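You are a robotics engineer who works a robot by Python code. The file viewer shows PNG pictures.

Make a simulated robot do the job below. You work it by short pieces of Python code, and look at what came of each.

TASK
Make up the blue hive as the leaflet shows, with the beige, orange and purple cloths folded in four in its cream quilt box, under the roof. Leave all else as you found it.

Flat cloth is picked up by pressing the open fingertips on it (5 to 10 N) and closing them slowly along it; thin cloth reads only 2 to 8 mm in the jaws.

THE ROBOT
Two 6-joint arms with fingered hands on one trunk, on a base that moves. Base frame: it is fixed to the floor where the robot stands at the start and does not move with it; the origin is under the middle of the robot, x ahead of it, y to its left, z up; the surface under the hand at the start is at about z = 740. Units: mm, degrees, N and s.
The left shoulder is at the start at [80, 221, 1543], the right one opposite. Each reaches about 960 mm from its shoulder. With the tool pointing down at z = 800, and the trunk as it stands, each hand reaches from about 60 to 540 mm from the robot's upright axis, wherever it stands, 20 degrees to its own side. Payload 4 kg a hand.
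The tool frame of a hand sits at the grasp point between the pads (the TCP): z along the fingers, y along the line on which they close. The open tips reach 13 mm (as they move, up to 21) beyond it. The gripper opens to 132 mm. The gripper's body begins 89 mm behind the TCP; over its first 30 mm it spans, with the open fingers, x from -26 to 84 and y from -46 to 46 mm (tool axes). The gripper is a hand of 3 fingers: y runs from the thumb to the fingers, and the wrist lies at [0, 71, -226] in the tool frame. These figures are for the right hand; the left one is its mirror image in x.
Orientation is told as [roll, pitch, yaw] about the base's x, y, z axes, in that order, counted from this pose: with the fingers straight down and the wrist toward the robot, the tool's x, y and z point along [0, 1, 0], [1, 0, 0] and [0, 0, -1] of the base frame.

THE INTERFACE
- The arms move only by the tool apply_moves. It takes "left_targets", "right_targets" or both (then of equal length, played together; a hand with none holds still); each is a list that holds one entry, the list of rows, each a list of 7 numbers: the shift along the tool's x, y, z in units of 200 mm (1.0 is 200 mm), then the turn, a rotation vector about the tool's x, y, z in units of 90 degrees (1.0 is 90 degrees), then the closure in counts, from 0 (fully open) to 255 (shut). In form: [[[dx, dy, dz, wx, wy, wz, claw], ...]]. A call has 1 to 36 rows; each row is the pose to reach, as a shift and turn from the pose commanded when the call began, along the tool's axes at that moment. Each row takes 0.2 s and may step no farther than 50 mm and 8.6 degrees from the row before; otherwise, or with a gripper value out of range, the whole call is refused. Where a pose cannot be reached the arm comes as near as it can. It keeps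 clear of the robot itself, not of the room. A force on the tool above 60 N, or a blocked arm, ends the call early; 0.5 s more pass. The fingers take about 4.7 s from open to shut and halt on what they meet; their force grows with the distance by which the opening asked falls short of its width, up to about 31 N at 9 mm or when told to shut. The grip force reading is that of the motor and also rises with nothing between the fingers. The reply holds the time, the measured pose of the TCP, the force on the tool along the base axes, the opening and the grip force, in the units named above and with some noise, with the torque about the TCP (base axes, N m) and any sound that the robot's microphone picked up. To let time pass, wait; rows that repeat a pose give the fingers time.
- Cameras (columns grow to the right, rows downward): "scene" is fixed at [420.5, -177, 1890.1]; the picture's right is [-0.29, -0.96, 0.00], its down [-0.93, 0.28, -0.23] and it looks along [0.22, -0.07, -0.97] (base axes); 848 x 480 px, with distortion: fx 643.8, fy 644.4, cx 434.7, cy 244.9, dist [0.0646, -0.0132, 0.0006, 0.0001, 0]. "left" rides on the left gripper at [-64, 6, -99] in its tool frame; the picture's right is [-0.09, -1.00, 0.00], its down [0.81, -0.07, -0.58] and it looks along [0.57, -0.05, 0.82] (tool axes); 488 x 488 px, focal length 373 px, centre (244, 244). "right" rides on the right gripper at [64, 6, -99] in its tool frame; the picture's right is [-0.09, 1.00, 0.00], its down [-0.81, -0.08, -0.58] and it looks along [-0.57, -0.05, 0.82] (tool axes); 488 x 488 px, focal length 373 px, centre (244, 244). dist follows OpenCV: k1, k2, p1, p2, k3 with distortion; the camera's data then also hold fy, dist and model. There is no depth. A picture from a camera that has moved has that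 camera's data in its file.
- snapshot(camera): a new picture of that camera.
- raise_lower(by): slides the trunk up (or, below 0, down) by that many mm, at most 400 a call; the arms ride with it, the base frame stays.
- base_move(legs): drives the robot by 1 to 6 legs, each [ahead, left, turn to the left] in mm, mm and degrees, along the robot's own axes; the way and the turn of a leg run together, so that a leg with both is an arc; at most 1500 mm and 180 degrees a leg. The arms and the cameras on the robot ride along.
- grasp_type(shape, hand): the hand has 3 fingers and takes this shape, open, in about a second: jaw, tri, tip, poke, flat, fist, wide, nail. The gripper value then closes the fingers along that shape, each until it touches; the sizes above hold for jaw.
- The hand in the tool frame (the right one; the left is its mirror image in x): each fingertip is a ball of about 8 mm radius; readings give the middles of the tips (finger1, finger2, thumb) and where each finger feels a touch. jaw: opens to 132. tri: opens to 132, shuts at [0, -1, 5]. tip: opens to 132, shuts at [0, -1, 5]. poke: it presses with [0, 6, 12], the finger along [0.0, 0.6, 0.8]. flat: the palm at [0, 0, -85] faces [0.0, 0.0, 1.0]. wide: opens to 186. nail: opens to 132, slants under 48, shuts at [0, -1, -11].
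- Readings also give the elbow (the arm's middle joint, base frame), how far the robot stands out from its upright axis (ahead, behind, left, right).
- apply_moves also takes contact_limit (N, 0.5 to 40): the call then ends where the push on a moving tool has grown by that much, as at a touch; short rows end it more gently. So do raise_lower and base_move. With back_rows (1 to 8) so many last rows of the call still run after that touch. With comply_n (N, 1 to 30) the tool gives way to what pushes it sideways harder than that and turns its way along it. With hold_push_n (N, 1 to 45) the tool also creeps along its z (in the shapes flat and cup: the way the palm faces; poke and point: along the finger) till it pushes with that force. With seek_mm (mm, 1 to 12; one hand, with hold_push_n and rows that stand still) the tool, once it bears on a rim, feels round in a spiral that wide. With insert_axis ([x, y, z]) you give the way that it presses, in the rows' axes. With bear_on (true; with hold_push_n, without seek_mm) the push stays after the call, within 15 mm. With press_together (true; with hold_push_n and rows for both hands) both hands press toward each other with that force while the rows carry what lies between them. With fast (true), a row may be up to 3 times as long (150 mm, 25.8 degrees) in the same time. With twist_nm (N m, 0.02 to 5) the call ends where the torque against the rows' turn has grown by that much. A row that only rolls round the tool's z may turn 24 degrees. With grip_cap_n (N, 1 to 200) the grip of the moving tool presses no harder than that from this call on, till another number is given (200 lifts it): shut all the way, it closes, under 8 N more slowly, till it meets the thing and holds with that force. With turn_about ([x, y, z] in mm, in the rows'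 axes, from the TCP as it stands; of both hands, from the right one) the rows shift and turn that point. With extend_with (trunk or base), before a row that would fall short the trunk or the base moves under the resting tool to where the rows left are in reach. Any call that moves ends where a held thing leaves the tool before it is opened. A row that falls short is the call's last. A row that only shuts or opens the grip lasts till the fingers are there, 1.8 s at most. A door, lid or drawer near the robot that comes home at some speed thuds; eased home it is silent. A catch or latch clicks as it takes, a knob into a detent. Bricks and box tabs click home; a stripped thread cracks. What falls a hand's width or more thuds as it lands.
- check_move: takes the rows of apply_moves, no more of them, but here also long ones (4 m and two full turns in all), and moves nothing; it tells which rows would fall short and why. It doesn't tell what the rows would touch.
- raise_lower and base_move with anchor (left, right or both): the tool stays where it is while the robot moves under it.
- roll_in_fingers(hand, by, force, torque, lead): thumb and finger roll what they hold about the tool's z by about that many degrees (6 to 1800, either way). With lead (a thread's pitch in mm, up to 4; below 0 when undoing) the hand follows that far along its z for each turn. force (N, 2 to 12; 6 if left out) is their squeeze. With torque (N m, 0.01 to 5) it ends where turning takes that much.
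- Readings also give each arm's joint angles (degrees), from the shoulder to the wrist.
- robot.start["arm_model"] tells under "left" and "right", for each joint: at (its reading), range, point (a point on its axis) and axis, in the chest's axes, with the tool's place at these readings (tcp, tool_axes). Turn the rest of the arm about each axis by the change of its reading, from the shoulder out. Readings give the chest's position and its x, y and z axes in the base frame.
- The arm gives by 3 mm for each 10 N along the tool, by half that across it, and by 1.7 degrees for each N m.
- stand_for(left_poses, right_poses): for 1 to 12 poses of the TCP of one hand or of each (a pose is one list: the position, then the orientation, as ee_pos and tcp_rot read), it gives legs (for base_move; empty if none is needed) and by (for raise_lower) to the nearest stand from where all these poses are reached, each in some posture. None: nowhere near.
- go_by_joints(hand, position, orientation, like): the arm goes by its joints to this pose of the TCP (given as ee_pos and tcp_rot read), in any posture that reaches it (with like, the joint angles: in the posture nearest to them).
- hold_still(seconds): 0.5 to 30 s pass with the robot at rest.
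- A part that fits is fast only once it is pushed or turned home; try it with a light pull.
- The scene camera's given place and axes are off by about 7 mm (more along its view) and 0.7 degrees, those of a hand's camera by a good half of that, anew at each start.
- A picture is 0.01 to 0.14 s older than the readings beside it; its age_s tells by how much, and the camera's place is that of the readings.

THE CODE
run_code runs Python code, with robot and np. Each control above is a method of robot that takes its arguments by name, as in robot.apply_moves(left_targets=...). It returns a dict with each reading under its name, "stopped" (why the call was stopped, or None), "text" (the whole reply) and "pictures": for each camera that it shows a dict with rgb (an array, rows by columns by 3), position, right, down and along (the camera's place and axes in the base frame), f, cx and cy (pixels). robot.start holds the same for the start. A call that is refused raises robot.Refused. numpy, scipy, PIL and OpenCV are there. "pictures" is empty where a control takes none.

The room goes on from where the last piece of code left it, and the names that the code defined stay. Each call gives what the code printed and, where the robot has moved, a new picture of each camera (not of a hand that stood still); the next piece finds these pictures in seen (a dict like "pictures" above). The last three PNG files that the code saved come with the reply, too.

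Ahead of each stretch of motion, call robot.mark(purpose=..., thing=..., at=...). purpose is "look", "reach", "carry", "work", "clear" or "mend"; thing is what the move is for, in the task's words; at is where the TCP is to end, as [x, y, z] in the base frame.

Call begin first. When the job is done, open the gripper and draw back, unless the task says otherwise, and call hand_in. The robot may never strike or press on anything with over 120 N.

Request:
begin()

```text
The code runs in /workdir/runs/start0.
time_s: 0.0
left_ee_pos: [637.3, -76.1, 1118.0]
left_tcp_rot: [0.0, 0.1, 0.1]
left_contact_force: [0.0, 0.0, 0.0]
left_ft_torque: [0.0, 0.0, 0.0]
left_width: 132.0
left_grasp_force: 0.1
left_shape: jaw
left_fingertips: [[-11.5, 73.5, 5.6], [11.6, 73.8, 4.7], [-0.1, -74.5, 3.6]]
left_joint angles: [-25.3, 73.4, 0.0, 1.3, 17.2, -110.9, 26.2]
left_elbow: [415.0, 63.0, 1473.0]
right_ee_pos: [430.7, -525.7, 908.2]
right_tcp_rot: [0.1, 0.1, 0.0]
right_contact_force: [0.0, 0.0, 0.0]
right_ft_torque: [0.0, 0.0, 0.0]
right_width: 132.0
right_grasp_force: 0.0
right_shape: jaw
right_fingertips: [[11.9, 74.3, 5.9], [-11.8, 73.9, 4.6], [0.5, -75.1, 3.3]]
right_joint angles: [36.0, 22.9, 0.0, 60.5, -24.7, -115.4, -40.2]
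right_elbow: [227.0, -327.0, 1213.0]
trunk travel left (down, up): [-796.0, 44.0]
robot x, y, heading: [-5.1, 1.1, 0.0]
stands out: [770.0, 290.0, 310.0, 580.0]
chest position: [5.0, -2.6, 1543.2]
chest axes: [[1.0, 0.0, -0.0033], [0.0, 1.0, 0.0017], [0.0033, -0.0017, 1.0]]
at 0 s; pictures: scene, right, left
```

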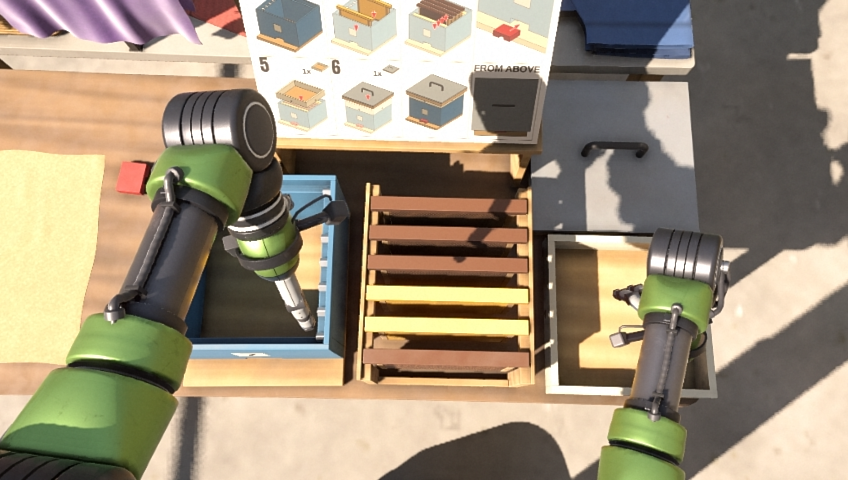

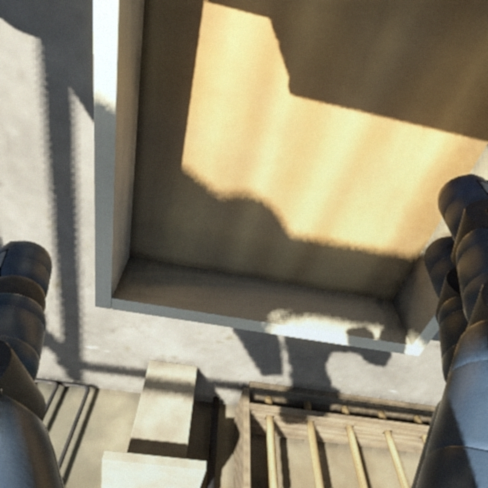

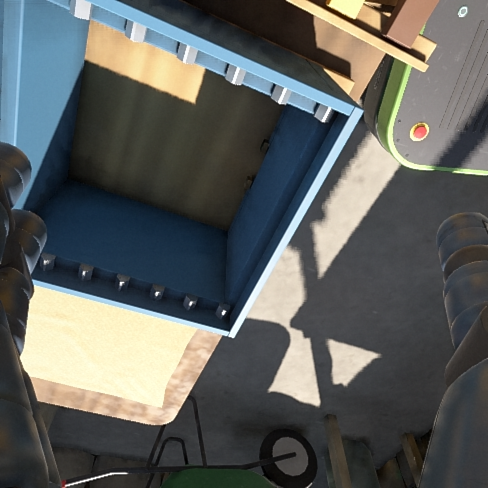

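```python
from PIL import Image
import numpy as np, cv2
print(robot.start.keys())
for k,v in robot.start['pictures'].items():
    print(k,{a:(b if a!='rgb' else b.shape) for a,b in v.items()})
print(robot.start['arm_model'])
sc=robot.start['pictures']['scene']['rgb']
Image.fromarray(sc).resize((1696,960),Image.LANCZOS).save('s.png')
Image.fromarray(sc[0:160,230:570]).resize((1700,800),Image.LANCZOS).save('s2.png')
print(robot.start['text'])
```

```text
dict_keys(['stopped', 'text', 'time_s', 'left_ee_pos', 'left_tcp_rot', 'left_contact_force', 'left_ft_torque', 'left_width', 'left_grasp_force', 'left_shape', 'left_fingertips', 'left_joint angles', 'left_elbow', 'right_ee_pos', 'right_tcp_rot', 'right_contact_force', 'right_ft_torque', 'right_width', 'right_grasp_force', 'right_shape', 'right_fingertips', 'right_joint angles', 'right_elbow', 'trunk travel left (down, up)', 'robot x, y, heading', 'stands out', 'chest position', 'chest axes', 'pictures', 'arm_model'])
scene {'position': array([ 420.5, -177. , 1890.1]), 'right': array([-0.288 , -0.9576,  0.    ]), 'down': array([-0.9316,  0.2802, -0.2317]), 'along': array([ 0.2219, -0.0667, -0.9728]), 'f': 643.8, 'cx': 434.7, 'cy': 244.9, 'fy': 644.4, 'dist': array([ 0.0646, -0.0132,  0.0006,  0.0001,  0.    ]), 'model': 'radial', 'age_s': 0.07, 'rgb': (480, 848, 3)}
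right {'position': array([ 436.9, -461.2, 1008.2]), 'right': array([ 0.9957, -0.0924, -0.0016]), 'down': array([-0.0749, -0.8164,  0.5727]), 'along': array([-0.0542, -0.5702, -0.8198]), 'f': 373.4, 'cx': 244.0, 'cy': 244.0, 'age_s': 0.024, 'rgb': (488, 488, 3)}
left {'position': array([ 643.1, -140.5, 1217.7]), 'right': array([-0.9956, -0.094 ,  0.0014]), 'down': array([-0.076 ,  0.8133,  0.5768]), 'along': array([-0.0553,  0.5741, -0.8169]), 'f': 373.4, 'cx': 244.0, 'cy': 244.0, 'age_s': 0.049, 'rgb': (488, 488, 3)}
{'left': {'at': [-25.28, 73.44, 0.0, 1.27, 17.15, -110.91, 26.2], 'range': [[-107.0, 107.0], [-66.0, 124.0], [0.0, 0.0], [2.0, 147.0], [-164.0, 164.0], [-115.0, 115.0], [-172.0, 172.0]], 'point': [[74.6, 223.6, 103.6], [75.0, 223.4, 0.0], [172.6, 177.3, -31.7], [410.0, 65.2, -69.1], [496.6, 24.3, -134.2], [699.7, -71.6, -194.7], [654.9, -71.8, -248.6]], 'axis': [[-0.0033, 0.0017, 1.0], [-0.427, -0.9042, 0.0001], [0.0, 0.0, 0.0], [-0.427, -0.9042, 0.0001], [-0.8731, 0.4124, 0.2602], [-0.3387, -0.8967, 0.2849], [0.6393, 0.0028, 0.7689]], 'slides': [False, False, False, False, False, False, False], 'tcp': [630.0, -72.4, -420.7], 'tool_axes': [[-0.0009, 1.0, -0.0029], [1.0, 0.0009, 0.0045], [0.0045, -0.0029, -1.0]]}, 'right': {'at': [35.95, 22.94, 0.0, 60.55, -24.66, -115.41, -40.22], 'range': [[-107.0, 107.0], [-66.0, 124.0], [0.0, 0.0], [2.0, 147.0], [-164.0, 164.0], [-115.0, 115.0], [-172.0, 172.0]], 'point': [[74.6, -218.1, 104.4], [75.0, -218.2, 0.8], [110.8, -244.2, -102.7], [222.7, -325.1, -329.1], [307.4, -386.5, -378.9], [494.5, -522.2, -404.4], [449.7, -522.3, -458.2]], 'axis': [[0.0033, -0.0017, -1.0], [-0.5871, -0.8095, -0.0006], [0.0, 0.0, 0.0], [-0.5871, -0.8095, -0.0006], [0.8047, -0.5835, -0.1098], [-0.4966, -0.7628, 0.4143], [-0.6393, -0.0014, -0.769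]], 'slides': [False, False, False, False, False, False, False], 'tcp': [424.8, -522.6, -630.3], 'tool_axes': [[0.0001, 1.0, -0.0019], [1.0, -0.0001, 0.0046], [0.0046, -0.0019, -1.0]]}}
time_s: 0.0
left_ee_pos: [637.3, -76.1, 1118.0]
left_tcp_rot: [0.0, 0.1, 0.1]
left_contact_force: [0.0, 0.0, 0.0]
left_ft_torque: [0.0, 0.0, 0.0]
left_width: 132.0
left_grasp_force: 0.1
left_shape: jaw
left_fingertips: [[-11.5, 73.5, 5.6], [11.6, 73.8, 4.7], [-0.1, -74.5, 3.6]]
left_joint angles: [-25.3, 73.4, 0.0, 1.3, 17.2, -110.9, 26.2]
left_elbow: [415.0, 63.0, 1473.0]
right_ee_pos: [430.7, -525.7, 908.2]
right_tcp_rot: [0.1, 0.1, 0.0]
right_contact_force: [0.0, 0.0, 0.0]
right_ft_torque: [0.0, 0.0, 0.0]
right_width: 132.0
right_grasp_force: 0.0
right_shape: jaw
right_fingertips: [[11.9, 74.3, 5.9], [-11.8, 73.9, 4.6], [0.5, -75.1, 3.3]]
right_joint angles: [36.0, 22.9, 0.0, 60.5, -24.7, -115.4, -40.2]
right_elbow: [227.0, -327.0, 1213.0]
trunk travel left (down, up): [-796.0, 44.0]
robot x, y, heading: [-5.1, 1.1, 0.0]
stands out: [770.0, 290.0, 310.0, 580.0]
chest position: [5.0, -2.6, 1543.2]
chest axes: [[1.0, 0.0, -0.0033], [0.0, 1.0, 0.0017], [0.0033, -0.0017, 1.0]]
at 0 s; pictures: s.png, s2.png
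```

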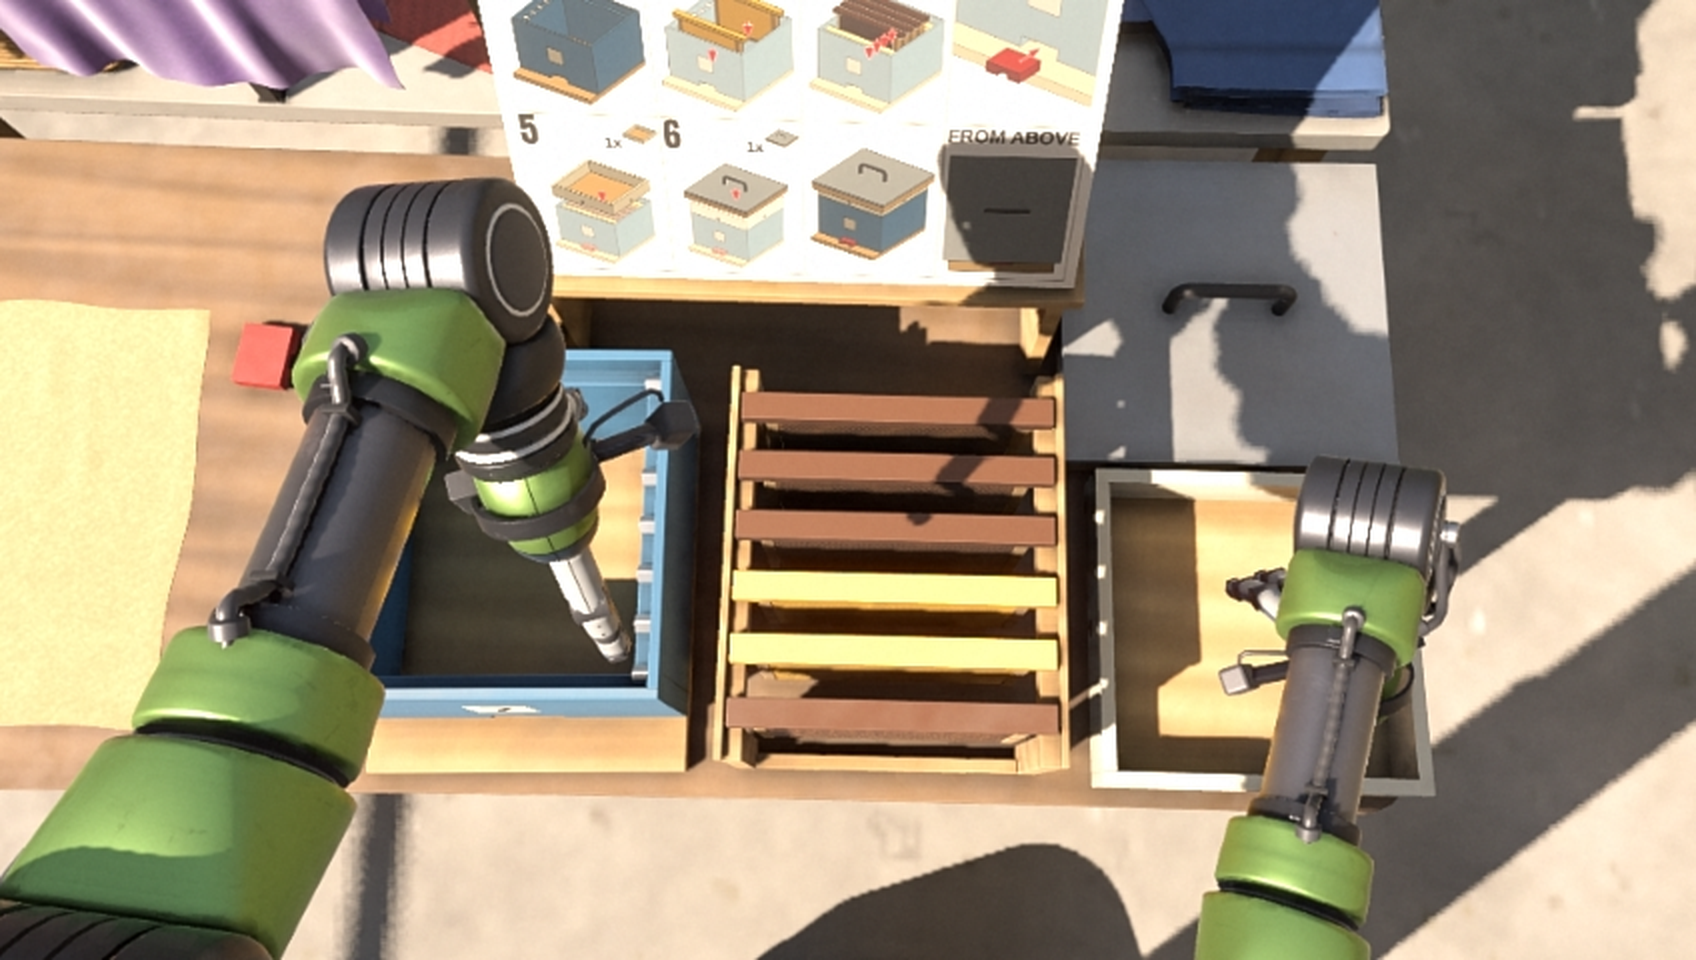

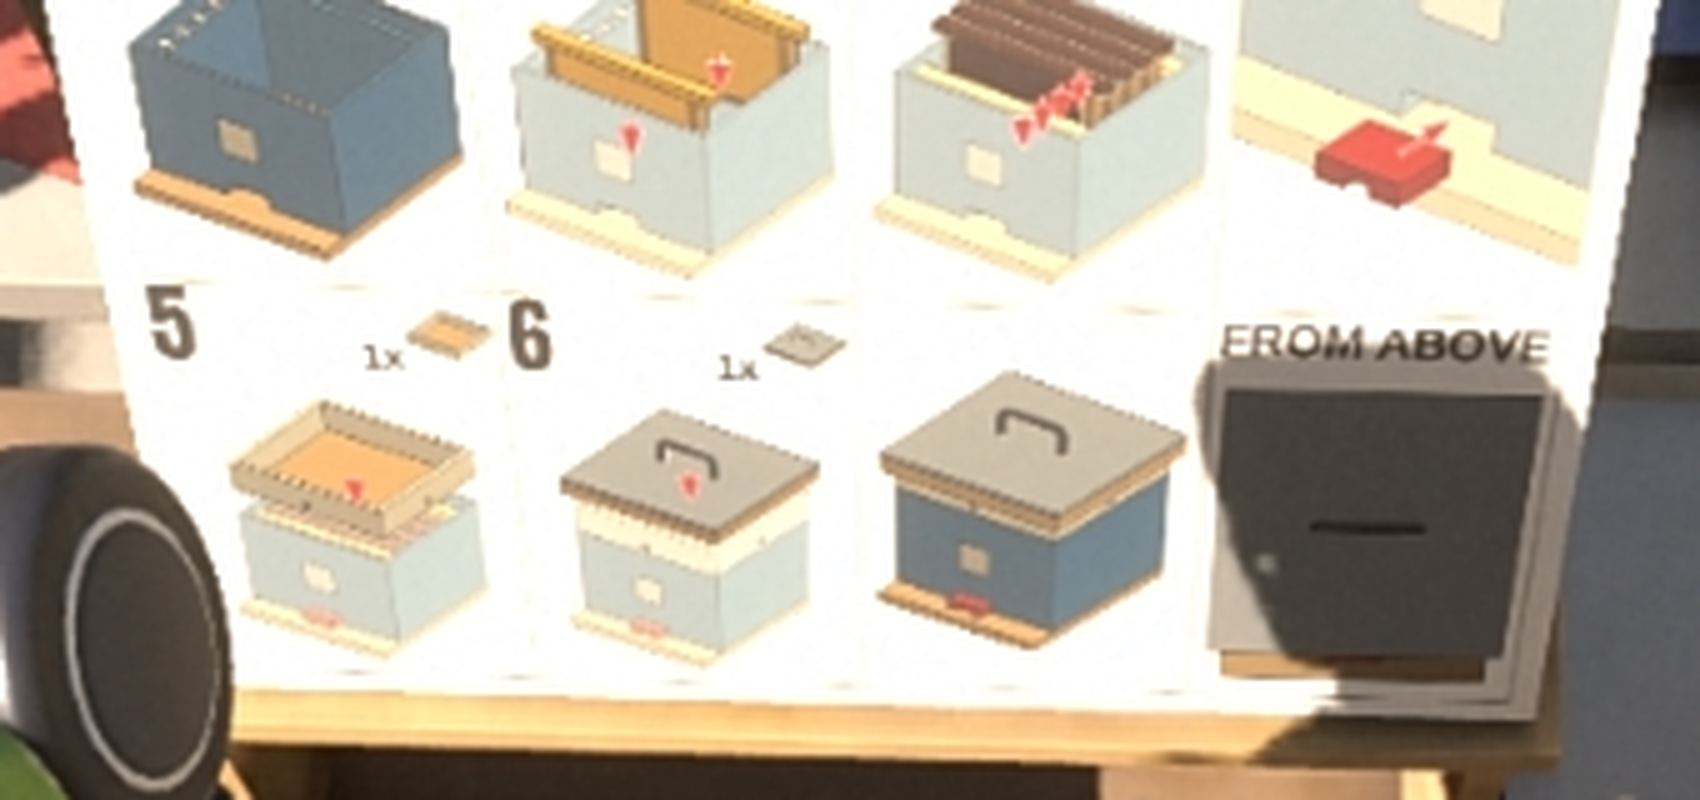

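```python
import numpy as np, cv2, pickle
from scipy.spatial.transform import Rotation as Rot, Slerp
from PIL import Image, ImageDraw
np.set_printoptions(precision=1,suppress=True,linewidth=160)
def camK(c):
    return np.array([[c['f'],0,c['cx']],[0,c.get('fy',c['f']),c['cy']],[0,0,1.]]), np.array(c.get('dist',np.zeros(5)),float)
def camR(c):
    M=np.array([c['right'],c['down'],c['along']],float).T
    U,_,Vt=np.linalg.svd(M); return U@Vt
def ray(c,u,v):
    K,d=camK(c)
    p=cv2.undistortPoints(np.array([[[u,v]]],float),K,d)[0,0]
    r=camR(c)@np.array([p[0],p[1],1.]); return np.array(c['position'],float), r/np.linalg.norm(r)
def onz(c,u,v,z):
    o,r=ray(c,u,v); return o+r*(z-o[2])/r[2]
def proj(c,P):
    K,d=camK(c); P=np.atleast_2d(np.array(P,float))
    q=(P-np.array(c['position']))@camR(c)
    return cv2.projectPoints(q,np.zeros(3),np.zeros(3),K,d)[0][:,0]
def tri(obs):
    A=np.zeros((3,3));b=np.zeros(3);rs=[]
    for c,u,v in obs:
        o,r=ray(c,u,v);M=np.eye(3)-np.outer(r,r);A+=M;b+=M@o;rs.append((o,M))
    P=np.linalg.solve(A,b); return P,[round(float(np.linalg.norm(M@(P-o))),1) for o,M in rs]
def crop(c,x0,y0,x1,y1,s=4,name='c.png',grid=20,gamma=1.0):
    im=c['rgb'] if isinstance(c,dict) else c
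    a=im[y0:y1,x0:x1]
    if gamma!=1: a=(255*(a/255.)**gamma).astype(np.uint8)
    I=Image.fromarray(a).resize(((x1-x0)*s,(y1-y0)*s),Image.BICUBIC)
    d=ImageDraw.Draw(I)
    if grid:
        for x in range((x0//grid+1)*grid,x1,grid):
            X=(x-x0+.5)*s; d.line([(X,0),(X,8)],fill=(255,0,0)); d.text((X+2,8),str(x),fill=(255,0,0))
            for y in range((y0//grid+1)*grid,y1,grid):
                Y=(y-y0+.5)*s; d.line([(X-2,Y),(X+2,Y)],fill=(255,0,255)); d.line([(X,Y-2),(X,Y+2)],fill=(255,0,255))
        for y in range((y0//grid+1)*grid,y1,grid):
            Y=(y-y0+.5)*s; d.line([(0,Y),(8,Y)],fill=(255,0,0)); d.text((10,Y-5),str(y),fill=(255,0,0))
    I.save(name); return I
S0=robot.start['pictures']['scene'];L0=robot.start['pictures']['left'];R0=robot.start['pictures']['right']
crop(S0,170,160,440,410,5,'a.png')
crop(L0,0,0,488,488,3,'b.png')
crop(S0,500,60,740,410,4,'c.png')
for p in [(0,394),(340,397),(690,404),(0,70),(240,77)]: print(p,onz(S0,*p,740))
```

```text
(0, 394) [646.8 524.6 740. ]
(340, 397) [471.2 -21.1 740. ]
(690, 404) [ 289.1 -594.   740. ]
(0, 70) [1249.5  438.6  740. ]
(240, 77) [1111.8    9.3  740. ]
at 0 s; pictures: a.png, b.png, c.png
```

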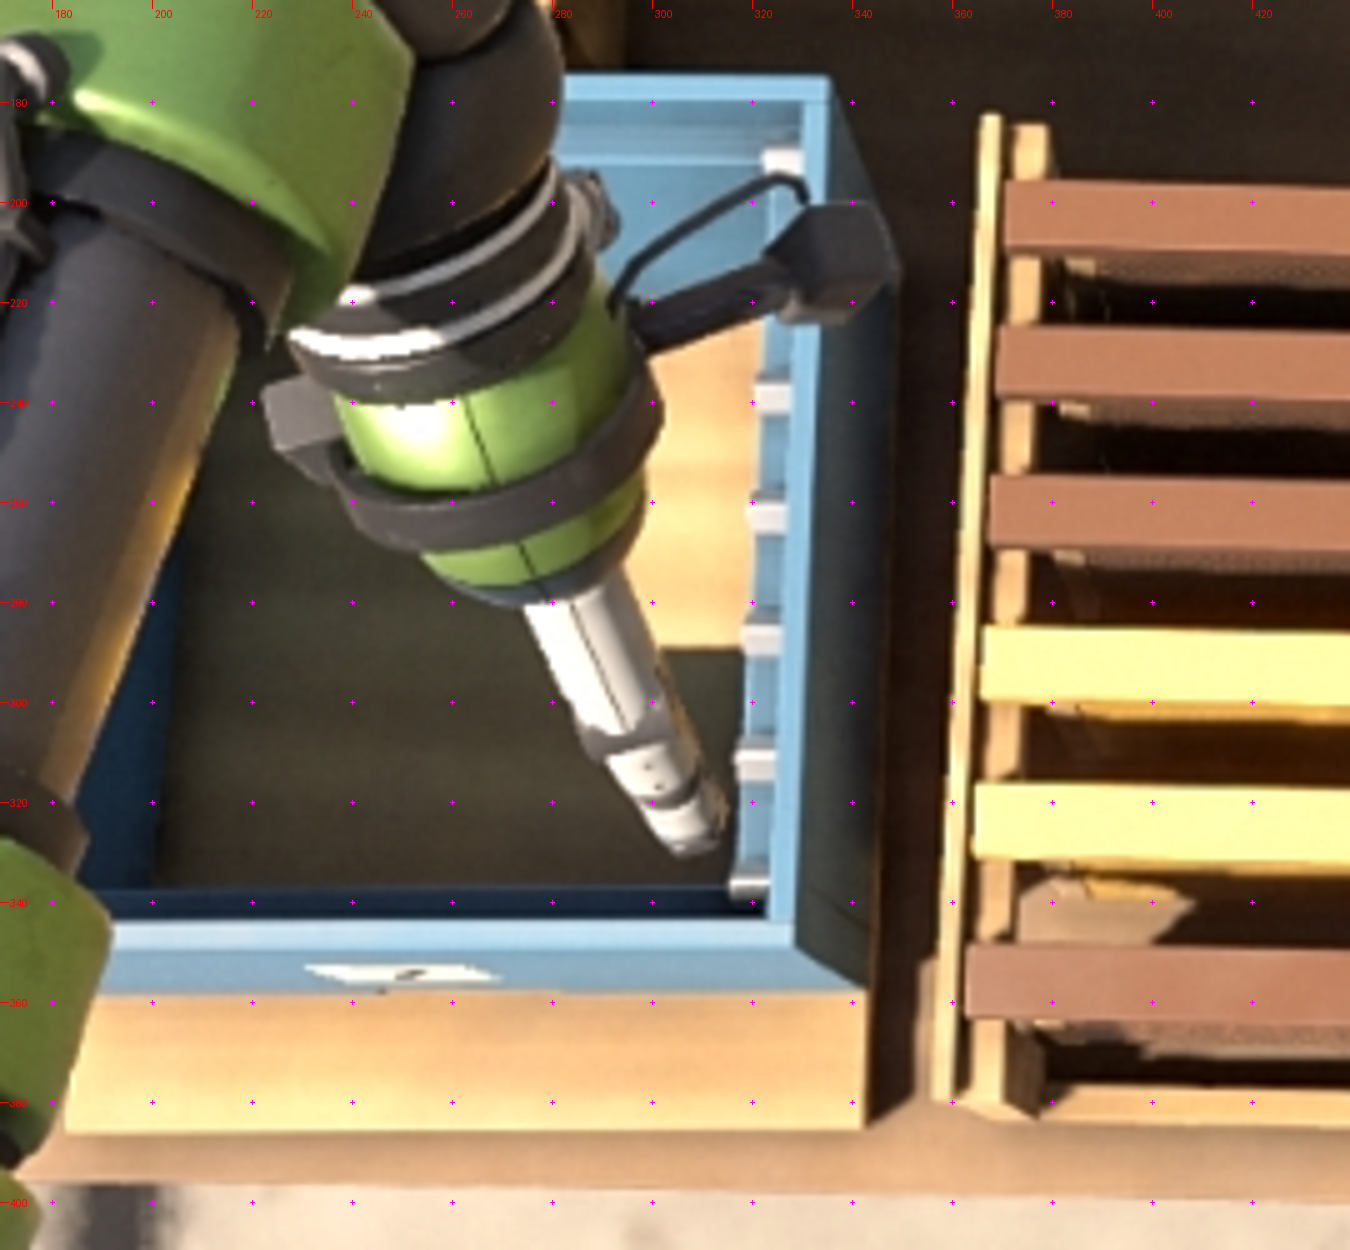

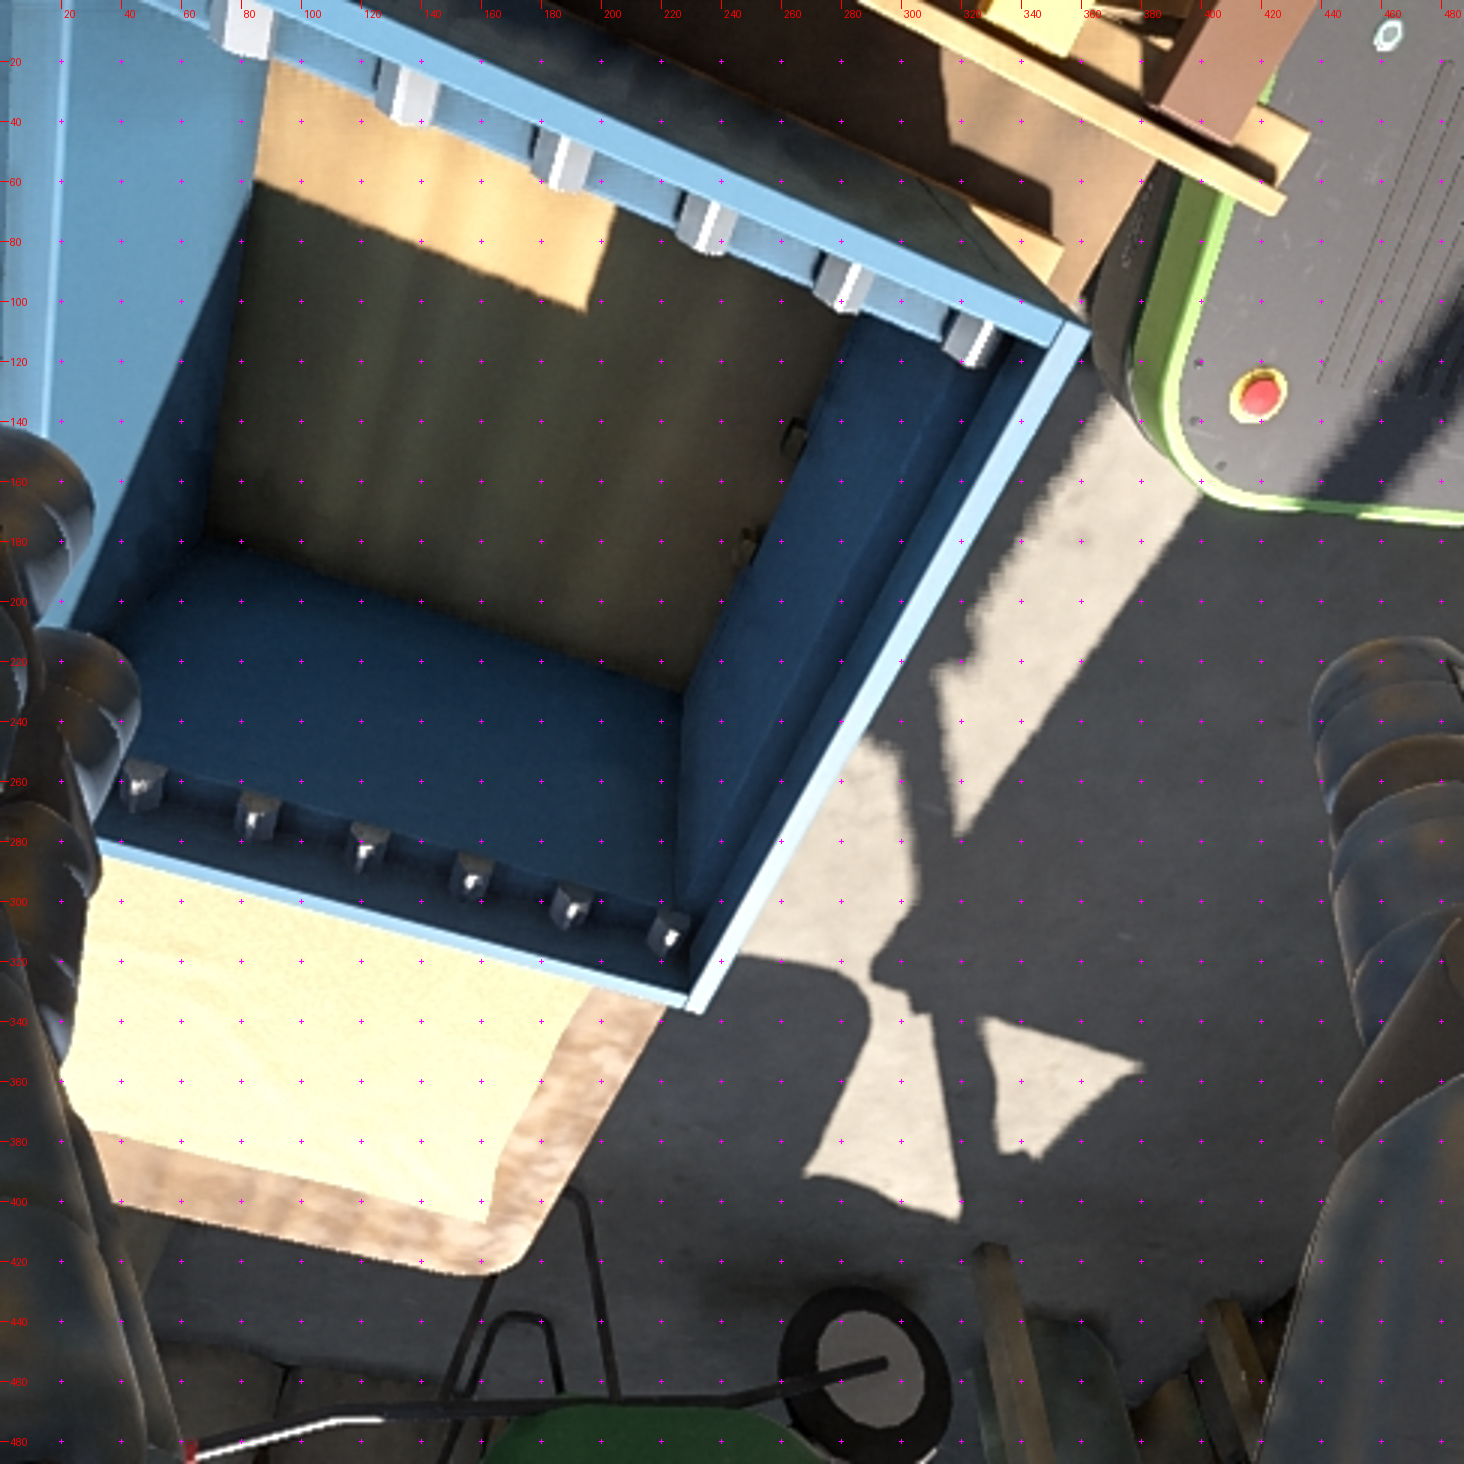

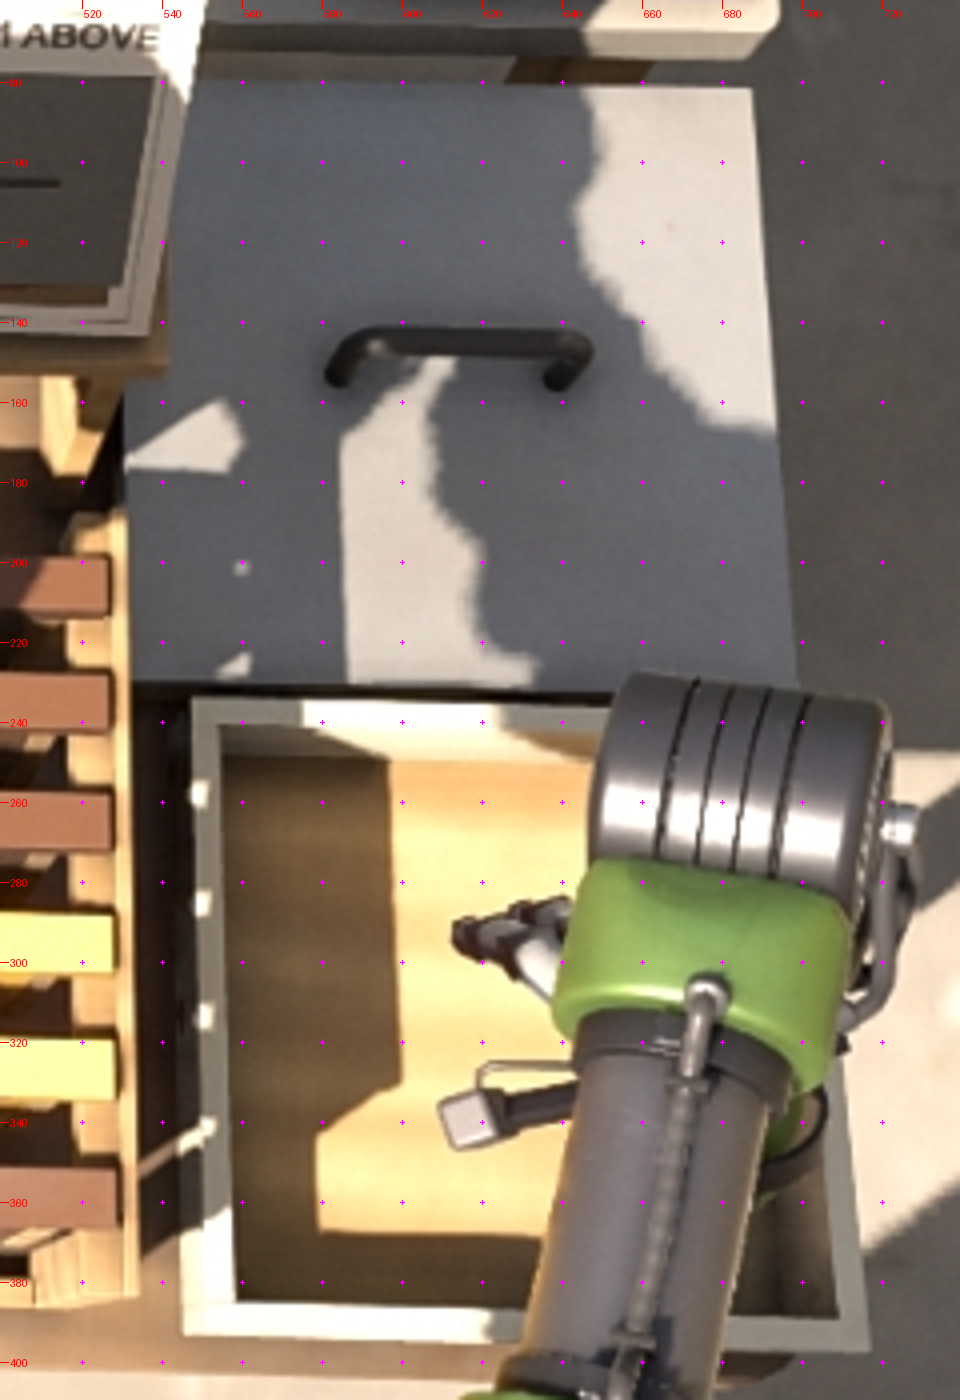

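```python
TH=np.radians(-17.7)
RB=Rot.from_euler('z',TH).as_matrix()
def toB(P): return np.array(P,float)@RB
def frB(P): return np.array(P,float)@RB.T
for n,s,l in [('hive FR top',(328.5,348.5),(362.5,110)),('sp1',(319,336),(325,114)),('sp2',(320.5,311.5),(282,95)),('sp3',(322,286.5),(237,75)),('sp4',(323,262),(188,54)),('sp5',(324,238),(138,32)),
  ('board FR',(342.5,385.5),(354,81)),('rack rail front',(356,379),(423,71.5)),('frame1 left-front',(363,363),(410,47)),('frame1 left-back',(363.5,348.5),(386,35))]:
    P,e=tri([(S0,*s),(L0,*l)]); print(n,P,toB(P),e)
for n,s,r in [('qb FR',(717,397.5),(96,306)),('qb FR in',(709,388.5),(112,297))]:
    P,e=tri([(S0,*s),(R0,*r)]); print(n,P,toB(P),e)
for n,p,z in [('red',(132,175),760),('beige BR',(105,155),740),('beige FR',(75,364),740),('leaf BL',(279,135),900),('leaf BR',(536,143),900),('handle',(615,145),830)]:
    print(n,toB(onz(S0,*p,z)))
for n,p in [('beige FL',(162,407)),('beige L',(30,376)),('bench corner',(160,424))]: print(n,toB(onz(L0,*p,740)))
print(toB([-5,1,0]),toB(robot.start['left_ee_pos']),toB(robot.start['right_ee_pos']))
```

```text
hive FR top [536.4 -52.2 895.5] [526.9 113.4 895.5] [8.9, 8.9]
sp1 [561.8 -39.3 870.5] [547.2 133.4 870.5] [9.0, 9.0]
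sp2 [601.6 -48.4 853.1] [587.8 136.7 853.1] [8.7, 8.7]
sp3 [644.9 -58.  831.8] [632.  140.8 831.8] [8.4, 8.4]
sp4 [698.8 -63.3 775.2] [685.  152.1 775.2] [8.1, 8.1]
sp5 [798.1 -55.6 575.8] [777.2 189.6 575.8] [7.5, 7.5]
board FR [489.7 -35.5 694.3] [477.3 115.1 694.3] [11.2, 11.2]
rack rail front [483.5 -80.2 870. ] [485.   70.6 870. ] [11.0, 11.0]
frame1 left-front [503.8 -97.8 877.7] [509.7  60.  877.7] [11.3, 11.3]
frame1 left-back [ 525.3 -104.2  876.6] [532.2  60.4 876.6] [11.3, 11.3]
qb FR [ 306.4 -623.   817.7] [ 481.3 -500.4  817.7] [16.2, 16.2]
qb FR in [ 322.6 -613.5  821.8] [ 493.9 -486.4  821.8] [15.0, 15.0]
red [845.5 518.8 760. ]
beige BR [890.6 582.6 740. ]
beige FR [507.1 581.  740. ]
leaf BL [870.9 221.5 900. ]
leaf BR [ 864.4 -199.8  900. ]
handle [ 891.4 -348.3  830. ]
beige FL [516.1 859.6 740. ]
beige L [800.8 856.1 740. ]
bench corner [500.8 930.6 740. ]
[-5.1 -0.6  0. ] [ 630.3  121.3 1118. ] [ 570.1 -369.9  908.2]
at 0 s; pictures: none, as the robot has not moved
```

```python
from scipy.optimize import least_squares
R00=np.array([[0,1,0],[1,0,0],[0,0,-1.]]).T
def rpy2R(r): return Rot.from_euler('xyz',r,degrees=True).as_matrix()@R00
def R2rpy(R): return Rot.from_matrix(R@R00.T).as_euler('xyz',degrees=True)
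def RBt(yaw=0,pitch=0,roll=0): return RB@rpy2R([roll,pitch,yaw])   # orientation given in bench axes
def rv(axis,deg): 
    a=np.array(axis,float); return Rot.from_rotvec(a/np.linalg.norm(a)*np.radians(deg)).as_matrix()
AM=robot.start['arm_model']
ST=dict(robot.start)
def orth(M):
    U,_,Vt=np.linalg.svd(M); return U@Vt
def chest(st=None):
    st=st or ST
    return np.array(st['chest position'],float), orth(np.array(st['chest axes'],float).T)
JI=[0,1,3,4,5,6]
def fk(h,q,ch=None,pts=False):
    m=AM[h]; R=np.eye(3); t=np.zeros(3); P=[]
    for k,i in enumerate(JI):
        p=np.array(m['point'][i]); P.append(R@p+t)
        r=rv(m['axis'][i],q[k]-m['at'][i])
        t=R@(p-r@p)+t; R=R@r
    cp,cR=ch or chest()
    pos=cR@(R@np.array(m['tcp'])+t)+cp; Rt=cR@R@orth(np.array(m['tool_axes']).T)
    if pts: return pos,Rt,[cR@p+cp for p in P]
    return pos,Rt
def qnow(h): return np.array(ST[h+'_joint angles'])[JI]
def qlim(h):
    r=np.array(AM[h]['range'])[JI]; return r[:,0]-0.5,r[:,1]+0.5
def ik(h,p,R,q0=None,ch=None):
    lo,hi=qlim(h); q0=np.clip(qnow(h) if q0 is None else q0,lo+.01,hi-.01); ch=ch or chest()
    def f(q):
        a,b=fk(h,q,ch); return np.r_[a-p,Rot.from_matrix(b@R.T).as_rotvec()*300]
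    s=least_squares(f,q0,bounds=(lo,hi),max_nfev=60,xtol=1e-5,ftol=1e-6); return s.x,np.linalg.norm(s.fun)
def ikall(h,p,R,ch=None,n=14):
    lo,hi=qlim(h); rng=np.random.default_rng(0); out=[]
    for i in range(n):
        q,e=ik(h,p,R,rng.uniform(lo,hi)*0.8 if i else None,ch)
        if e<1 and not any(np.abs(q-o).max()<2 for o in out): out.append(q)
    return out
def pose(h): return np.array(ST[h+'_ee_pos'],float), rpy2R(ST[h+'_tcp_rot'])
for h in ('left','right'):
    p,R,P=fk(h,qnow(h),pts=True); print(h,p,R2rpy(R),P)
# hand camera mounts in tool axes
CAMT={}
for h,c in (('left',L0),('right',R0)):
    p,R=pose(h); CAMT[h]=(R.T@(c['position']-p),R.T@camR(c)); print(CAMT[h][0],CAMT[h][1].round(3).tolist())
def camat(h,p,R):
    t,M=CAMT[h]; M=R@M
    return dict(position=p+R@t,right=M[:,0],down=M[:,1],along=M[:,2],f=373.4,cx=244.,cy=244.)
# candidate look poses
def lookpose(h,cpos,target,roll):
    z=np.array(target,float)-cpos; z/=np.linalg.norm(z)
    x=np.cross(z,[0,0,1.]); x/=np.linalg.norm(x); y=np.cross(z,x)
    M=np.array([x,y,z]).T@rv([0,0,1],roll); t,Mt=CAMT[h]; R=M@Mt.T
    return np.array(cpos)-R@t,R
for cp,tg in [((560,250,1400),(1200,330,950)),((500,250,1400),(1100,250,950))]:
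  for roll in range(-180,180,30):
    p,R=lookpose('left',frB(cp),frB(tg),roll)
    q,e=ik('left',p,R)
    print(cp,roll,toB(p),round(e),q,round(np.degrees(Rot.from_matrix(R@pose('left')[1].T).magnitude())))
```

```text
left [ 633.4  -74.6 1120. ] [-0.1 -0.   0. ] [array([  79.9,  220.8, 1646.9]), array([  80. ,  220.8, 1543.3]), array([ 414.7,   62.6, 1472.6]), array([ 501. ,   21.8, 1407.1]), array([ 703.9,  -74.1, 1345.8]), array([ 658.9,  -74.2, 1292. ])]
right [ 426.8 -524.2  910.1] [-0.   0.  -0.1] [array([  79.9, -220.9, 1647. ]), array([  80. , -220.8, 1543.4]), array([ 226.3, -327.1, 1212.7]), array([ 310.7, -388.5, 1162.3]), array([ 497.6, -524.3, 1135.6]), array([ 452.6, -524.2, 1082. ])]
[-64.4   5.5 -99.7] [[-0.092, 0.813, 0.574], [-0.996, -0.076, -0.053], [0.0, -0.577, 0.817]]
[ 64.7   6.  -99.9] [[-0.092, -0.815, -0.572], [0.996, -0.076, -0.053], [-0.0, -0.574, 0.819]]
(560, 250, 1400) -180 [ 654.   261.3 1328.2] 114 [-23.4  89.6   1.5 -44.5 -93.6 -77. ] 107
(560, 250, 1400) -150 [ 654.   263.7 1328.6] 124 [-29.6  85.3   1.5 -65.9 -87.5 -86. ] 129
(560, 250, 1400) -120 [ 654.6  265.7 1329.8] 144 [-34.   79.    1.5 -87.2 -80.1 -92.3] 153
(560, 250, 1400) -90 [ 655.8  266.7 1331.7] 170 [ -35.6   70.9    1.5 -110.7  -72.4  -94.6] 178
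(560, 250, 1400) -60 [ 657.2  266.5 1333.7] 0 [-26.7  14.4 107.9 -44.6 -24.3 169.1] 158
(560, 250, 1400) -30 [ 658.5  265.  1335.2] 0 [-17.7  10.  111.1  34.1 -25.3  77.7] 134
(560, 250, 1400) 0 [ 659.2  262.8 1335.9] 0 [ -8.2  12.2 111.1  56.1 -54.1  41.7] 112
(560, 250, 1400) 30 [ 659.3  260.4 1335.6] 0 [ -2.   20.  107.8  56.3 -83.   23.8] 92
(560, 250, 1400) 60 [ 658.6  258.4 1334.3] 0 [  -0.6   30.2  102.1   47.8 -106.9    6. ] 77
(560, 250, 1400) 90 [ 657.4  257.5 1332.4] 36 [  -3.5   37.1   94.8   29.9 -115.5  -19.8] 70
(560, 250, 1400) 120 [ 656.   257.7 1330.4] 68 [  -8.2   43.8   86.2    4.2 -115.5  -50.4] 75
(560, 250, 1400) 150 [ 654.8  259.1 1328.9] 114 [-16.   91.2   1.5 -22.  -97.7 -66.5] 88
(500, 250, 1400) -180 [ 592.2  249.6 1325. ] 164 [-24.3  89.6   1.5 -42.9 -96.1 -85.3] 114
(500, 250, 1400) -150 [ 592.4  252.  1325.3] 180 [-31.5  85.2   1.5 -63.9 -89.5 -92.7] 136
(500, 250, 1400) -120 [ 593.4  253.9 1326.6] 204 [-36.9  78.    1.5 -85.6 -82.4 -96.6] 160
(500, 250, 1400) -90 [ 594.7  254.7 1328.4] 231 [-39.1  68.    1.5  68.4  76.2  85. ] 176
(500, 250, 1400) -60 [ 596.2  254.3 1330.3] 282 [-14.7  48.9   1.5 164.5 -81.4 -50.4] 152
(500, 250, 1400) -30 [ 597.3  252.7 1331.8] 262 [-14.   48.6   1.5 153.8 -80.4 -61.5] 128
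(500, 250, 1400) 0 [ 597.8  250.4 1332.5] 248 [  3.3  57.1   1.5 104.3 -90.2 -44.9] 107
(500, 250, 1400) 30 [ 597.6  248.  1332.2] 222 [  6.9  68.8   1.5  72.8 -98.  -41.3] 88
(500, 250, 1400) 60 [ 596.6  246.1 1330.9] 195 [   4.5   78.3    1.5   47.8 -103.   -45.8] 76
(500, 250, 1400) 90 [ 595.2  245.3 1329.1] 72 [  -2.1   28.1  104.7   34.1 -115.5  -24.4] 72
(500, 250, 1400) 120 [ 593.8  245.7 1327.2] 101 [  -6.9   33.5   99.8    7.1 -115.5  -56.9] 79
(500, 250, 1400) 150 [ 592.7  247.3 1325.7] 156 [ -16.2   91.1    1.5  -21.2 -101.4  -75.8] 94
at 0 s; pictures: none, as the robot has not moved
```

```python
CMD={h:pose(h) for h in ('left','right')}
CLAW={'left':0,'right':0}
PICS=[]; LOG=[]
def ang(Ra,Rb): return np.degrees(Rot.from_matrix(Ra.T@Rb).magnitude())
def upd(r,resync=()):
    for k,v in r.items():
        if k not in ('pictures',): ST[k]=v
    for h in resync: CMD[h]=pose(h)
    LOG.append(r['text'])
    return r
def show(hs=('left','right')):
    for h in hs:
        p,R=pose(h)
        print(h,'B',toB(p),'rpyB',R2rpy(RB.T@R),'F_B',toB(ST[h+'_contact_force']),'T_B',np.round(toB(ST[h+'_ft_torque']),2).tolist(),'w',ST[h+'_width'],'gf',ST[h+'_grasp_force'],'q',qnow(h),'err',toB(p-CMD[h][0]),round(ang(R,CMD[h][1]),1))
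    print('t',ST['time_s'],'stopped',ST['stopped'],'base',ST['robot x, y, heading'],'chest z',ST['chest position'][2])
def extra(r=None):
    keys=[k for k in robot.start.keys()]
    for l in (r or ST)['text'].split('\n'):
        if l.split(':')[0] not in keys: print('  >>',l)
def dense(wps,blend=40,n=30):
    # wps: list of (p,R,claw); rounded corners
    def lerp(A,B,t): return (A[0]+(B[0]-A[0])*t, A[1]@Rot.from_rotvec(Rot.from_matrix(A[1].T@B[1]).as_rotvec()*t).as_matrix(), A[2]+(B[2]-A[2])*t)
    def L(A,B): return max(np.linalg.norm(A[0]-B[0]),ang(A[1],B[1])*4,1e-6)
    out=[wps[0]]; cur=wps[0]
    for i in range(1,len(wps)):
        if i<len(wps)-1:
            b=blend[i-1] if hasattr(blend,'__len__') else blend
            A=lerp(wps[i],wps[i-1],min(.5,b/L(wps[i],wps[i-1]))); B=lerp(wps[i],wps[i+1],min(.5,b/L(wps[i],wps[i+1])))
            out+=[lerp(cur,A,t) for t in np.linspace(0,1,n)[1:]]
            out+=[lerp(lerp(A,wps[i],t),lerp(wps[i],B,t),t) for t in np.linspace(0,1,n)[1:]]; cur=B
        else: out+=[lerp(cur,wps[i],t) for t in np.linspace(0,1,n)[1:]]
    return out,lerp
def plan(h,wps,v=42,w=7.5,blend=40,N=None,start=None,ease=2):
    s0=start or (CMD[h][0],CMD[h][1],CLAW[h])
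    W=[s0]
    for x in wps:
        W.append((np.array(x[0],float) if x[0] is not None else W[-1][0], x[1] if x[1] is not None else W[-1][1], x[2] if len(x)>2 and x[2] is not None else W[-1][2]))
    D,lerp=dense(W,blend)
    c=np.r_[0,np.cumsum([max(np.linalg.norm(a[0]-b[0])/v,ang(a[1],b[1])/w,abs(a[2]-b[2])/60,1e-9) for a,b in zip(D,D[1:])])]
    def prof(n):
        k=np.arange(n)+.5; sp=np.minimum(1,np.minimum(k,n-k)/ease) if ease else np.ones(n); return sp
    if N is None:
        N=1
        while prof(N).sum()<c[-1]: N+=1
    sp=prof(N); s=np.cumsum(sp)/sp.sum()*c[-1]
    out=[]
    for x in s:
        i=min(max(np.searchsorted(c,x),1),len(c)-1); out.append(lerp(D[i-1],D[i],np.clip((x-c[i-1])/(c[i]-c[i-1]),0,1)))
    return out
def rows(h,path):
    p0,R0_=CMD[h]
    return [[*map(float,R0_.T@(p-p0)/200),*map(float,Rot.from_matrix(R0_.T@R).as_rotvec()/(np.pi/2)),float(np.clip(round(c),0,255))] for p,R,c in path]
def simik(h,path,ch=None,q=None,verbose=True):
    q=qnow(h) if q is None else q; worst=0; Q=[]; jump=0
    for p,R,c in path:
        q2,e=ik(h,p,R,q,ch); jump=max(jump,np.abs(q2-q).max()); q=q2; worst=max(worst,e); Q.append(q)
    Q=np.array(Q)
    if verbose: print(h,'n',len(path),'worst',round(worst,1),'jump',round(jump),'qmin',Q.min(0),'qmax',Q.max(0),'end',q)
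    return worst,Q
def run(left=None,right=None,quiet=False,**kw):
    P={h:list(p) for h,p in (('left',left),('right',right)) if p is not None}
    n=max(len(p) for p in P.values())
    for h in P: P[h]+= [P[h][-1]]*(n-len(P[h]))
    k=int(np.ceil(n/36)); sz=int(np.ceil(n/k))
    for i in range(0,n,sz):
        args={h+'_targets':[rows(h,P[h][i:i+sz])] for h in P}
        r=robot.apply_moves(**args,**kw); upd(r)
        for h in P:
            e=P[h][min(i+sz,n)-1]; CMD[h]=(e[0],e[1]); CLAW[h]=e[2]
            if r['stopped'] or any(k_ in kw for k_ in ('hold_push_n','comply_n')) or np.linalg.norm(pose(h)[0]-e[0])>8:
                CMD[h]=pose(h); print('resync',h)
        if not quiet: extra(r)
        if r['stopped']: break
    if not quiet: show(P.keys())
    return r
def snap(cam):
    r=robot.snapshot(camera=cam); c=r['pictures'][cam]; c['st']={k:v for k,v in ST.items() if k!='arm_model'}; c['name']=cam; PICS.append(c); return c
def mark(purpose,thing,atB): robot.mark(purpose=purpose,thing=thing,at=[float(x) for x in frB(atB)])
for c,n in ((S0,'scene'),(L0,'left'),(R0,'right')): c['st']={k:v for k,v in ST.items() if k!='arm_model'}; c['name']=n; PICS.append(c)
p,R=lookpose('left',frB((560,200,1400)),frB((1000,60,1050)),45)
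path=plan('left',[(p,R)])
simik('left',path)
print(toB(p),robot.check_move(left_targets=[rows('left',path)])['text'])
```

```text
left n 13 worst 135.8 jump 7 qmin [ -24.9   73.6    1.5   17.5 -110.3  -42.4] qmax [  -3.3   78.9    1.5   57.7 -100.6   25.2] end [  -3.3   76.1    1.5   57.7 -100.6  -42.4]
[ 651.3  167.8 1331.1] left hand would fall short: row 1, 2, 3, 4, 5, 6, 7, 8, 9, 10, 11, 12, 13 (row 1: joint 3 at its end (1 is at the shoulder); short by 4.0 mm and 1.0 degrees; another posture of the arm reaches the last pose; with extend_with the robot looks for a place from which the rows are in reach)
left fingertips at the last pose, as now bent (base frame): [[717.0, -24.0, 1388.0], [729.0, -14.0, 1370.0], [616.0, -61.0, 1284.0]]
at 0 s; pictures: scene
```

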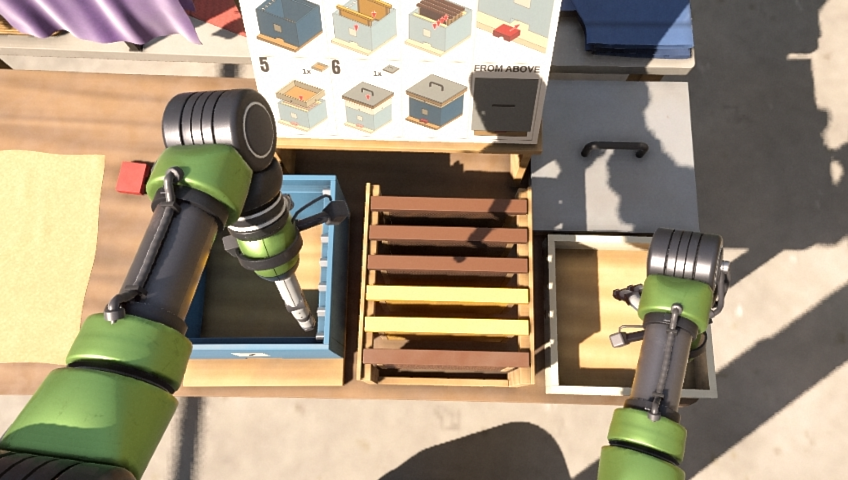

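```python
p,R=lookpose('left',frB((570,190,1400)),frB((1000,50,1050)),45)
sol=ikall('left',p,R); print(toB(p),R2rpy(R),sol)
q1=min(sol,key=lambda q:np.abs(q-qnow('left')).sum())
for t in np.linspace(0,1,6):
    a,b,P=fk('left',qnow('left')*(1-t)+q1*t,pts=True); print(toB(a),toB(P[2]),toB(P[4]))
```

```text
[ 660.5  157.4 1330.2] [-76.7 -39.2  21.3] [array([  -6.3,   33.4,   91.3,   62. , -107.9,    4.2])]
[ 626.1  121.5 1120. ] [ 376.   185.7 1472.6] [ 693.1  143.5 1345.8]
[ 679.2  117.2 1128.2] [ 365.   211.1 1421.8] [ 701.4  188.8 1352.5]
[ 714.5  122.  1157.3] [ 345.5  234.8 1373.4] [ 689.4  234.9 1363.6]
[ 725.7  133.2 1204.3] [ 317.9  255.3 1328.3] [ 657.6  278.1 1378.4]
[ 708.3  146.6 1264. ] [ 283.2  271.4 1287.4] [ 606.9  314.8 1395.8]
[ 660.5  157.4 1330.2] [ 242.7  282.  1251.4] [ 539.4  342.1 1414.9]
at 0 s; pictures: none, as the robot has not moved
```

```python
def q7(q): return [float(q[0]),float(q[1]),0.0,*map(float,q[2:])]
def goj(h,p,R,q=None):
    kw=dict(hand=h,position=[float(x) for x in p],orientation=[float(x) for x in R2rpy(R)])
    if q is not None: kw['like']=q7(q)
    r=robot.go_by_joints(**kw); upd(r); CMD[h]=(np.array(p,float),R)
    if r['stopped'] or np.linalg.norm(pose(h)[0]-p)>8: CMD[h]=pose(h); print('resync')
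    extra(r); show([h]); return r
mark('look','leaflet',toB(p))
goj('left',p,R,q1)
L1=snap('left'); S1=snap('scene')
def upright(c,name,s=3,gamma=1.0):
    z=np.array([0,0,1.])@camR(c); a=np.degrees(np.arctan2(z[0],-z[1]))
    im=c['rgb'] if gamma==1 else (255*(c['rgb']/255.)**gamma).astype(np.uint8)
    Image.fromarray(im).resize((488*s,488*s),Image.LANCZOS).rotate(a,Image.BICUBIC,expand=True).save(name)
upright(L1,'a.png')
```

```text
Traceback (most recent call last):
  File "code7", line 10, in <module>
    goj('left',p,R,q1)
    ~~~^^^^^^^^^^^^^^^
  File "code7", line 6, in goj
    r=robot.go_by_joints(**kw); upd(r); CMD[h]=(np.array(p,float),R)
Refused: it found no way there; nothing moved
at 0 s; pictures: scene
```

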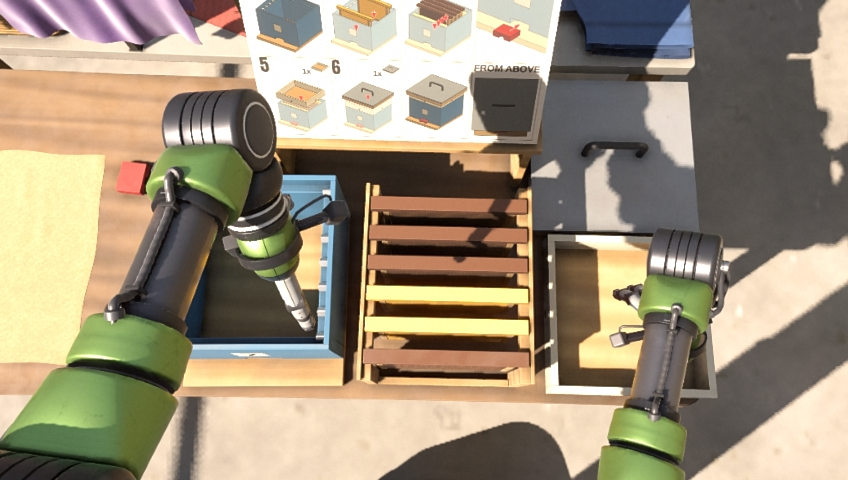

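```python
def jpath(h,qs,v=42,w=7.5,claw=None,N=None):
    # rows that follow a joint-space line through qs, offset so that it starts at the commanded pose
    q0=qnow(h); a0,b0=fk(h,q0); dp=CMD[h][0]-a0; dR=CMD[h][1]@b0.T
    Q=[q0]+[np.array(q) for q in qs]; W=[]
    n=8; tot=n*(len(Q)-1); k=0
    for A,B in zip(Q,Q[1:]):
        for t in np.linspace(0,1,n+1)[1:]:
            k+=1; a,b=fk(h,A*(1-t)+B*t); f=1-k/tot
            W.append((a+dp*f,Rot.from_rotvec(Rot.from_matrix(dR).as_rotvec()*f).as_matrix()@b,CLAW[h] if claw is None else CLAW[h]+(claw-CLAW[h])*k/tot))
    return plan(h,W,v=v,w=w,blend=20,N=N)
def chk(left=None,right=None):
    P={h:list(p) for h,p in (('left',left),('right',right)) if p is not None}
    n=max(len(p) for p in P.values())
    for h in P:
        P[h]+= [P[h][-1]]*(n-len(P[h]))
        if n>36: P[h]=[P[h][int(round(i))] for i in np.linspace(0,n-1,36)]
    t=robot.check_move(**{h+'_targets':[rows(h,P[h])] for h in P})['text']
    print('\n'.join(l for l in t.split('\n') if 'fingertips at' not in l))
path=jpath('left',[q1]); print(len(path)); chk(left=path)
```

```text
13
left hand would fall short: row 4, 5, 6, 7, 8, 9, 10, 11, 12, 13 (row 4: joint 3 at its end (1 is at the shoulder); short by 10.0 mm and 4.0 degrees; another posture of the arm reaches the last pose; with extend_with the robot looks for a place from which the rows are in reach)
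at 0 s; pictures: scene
```

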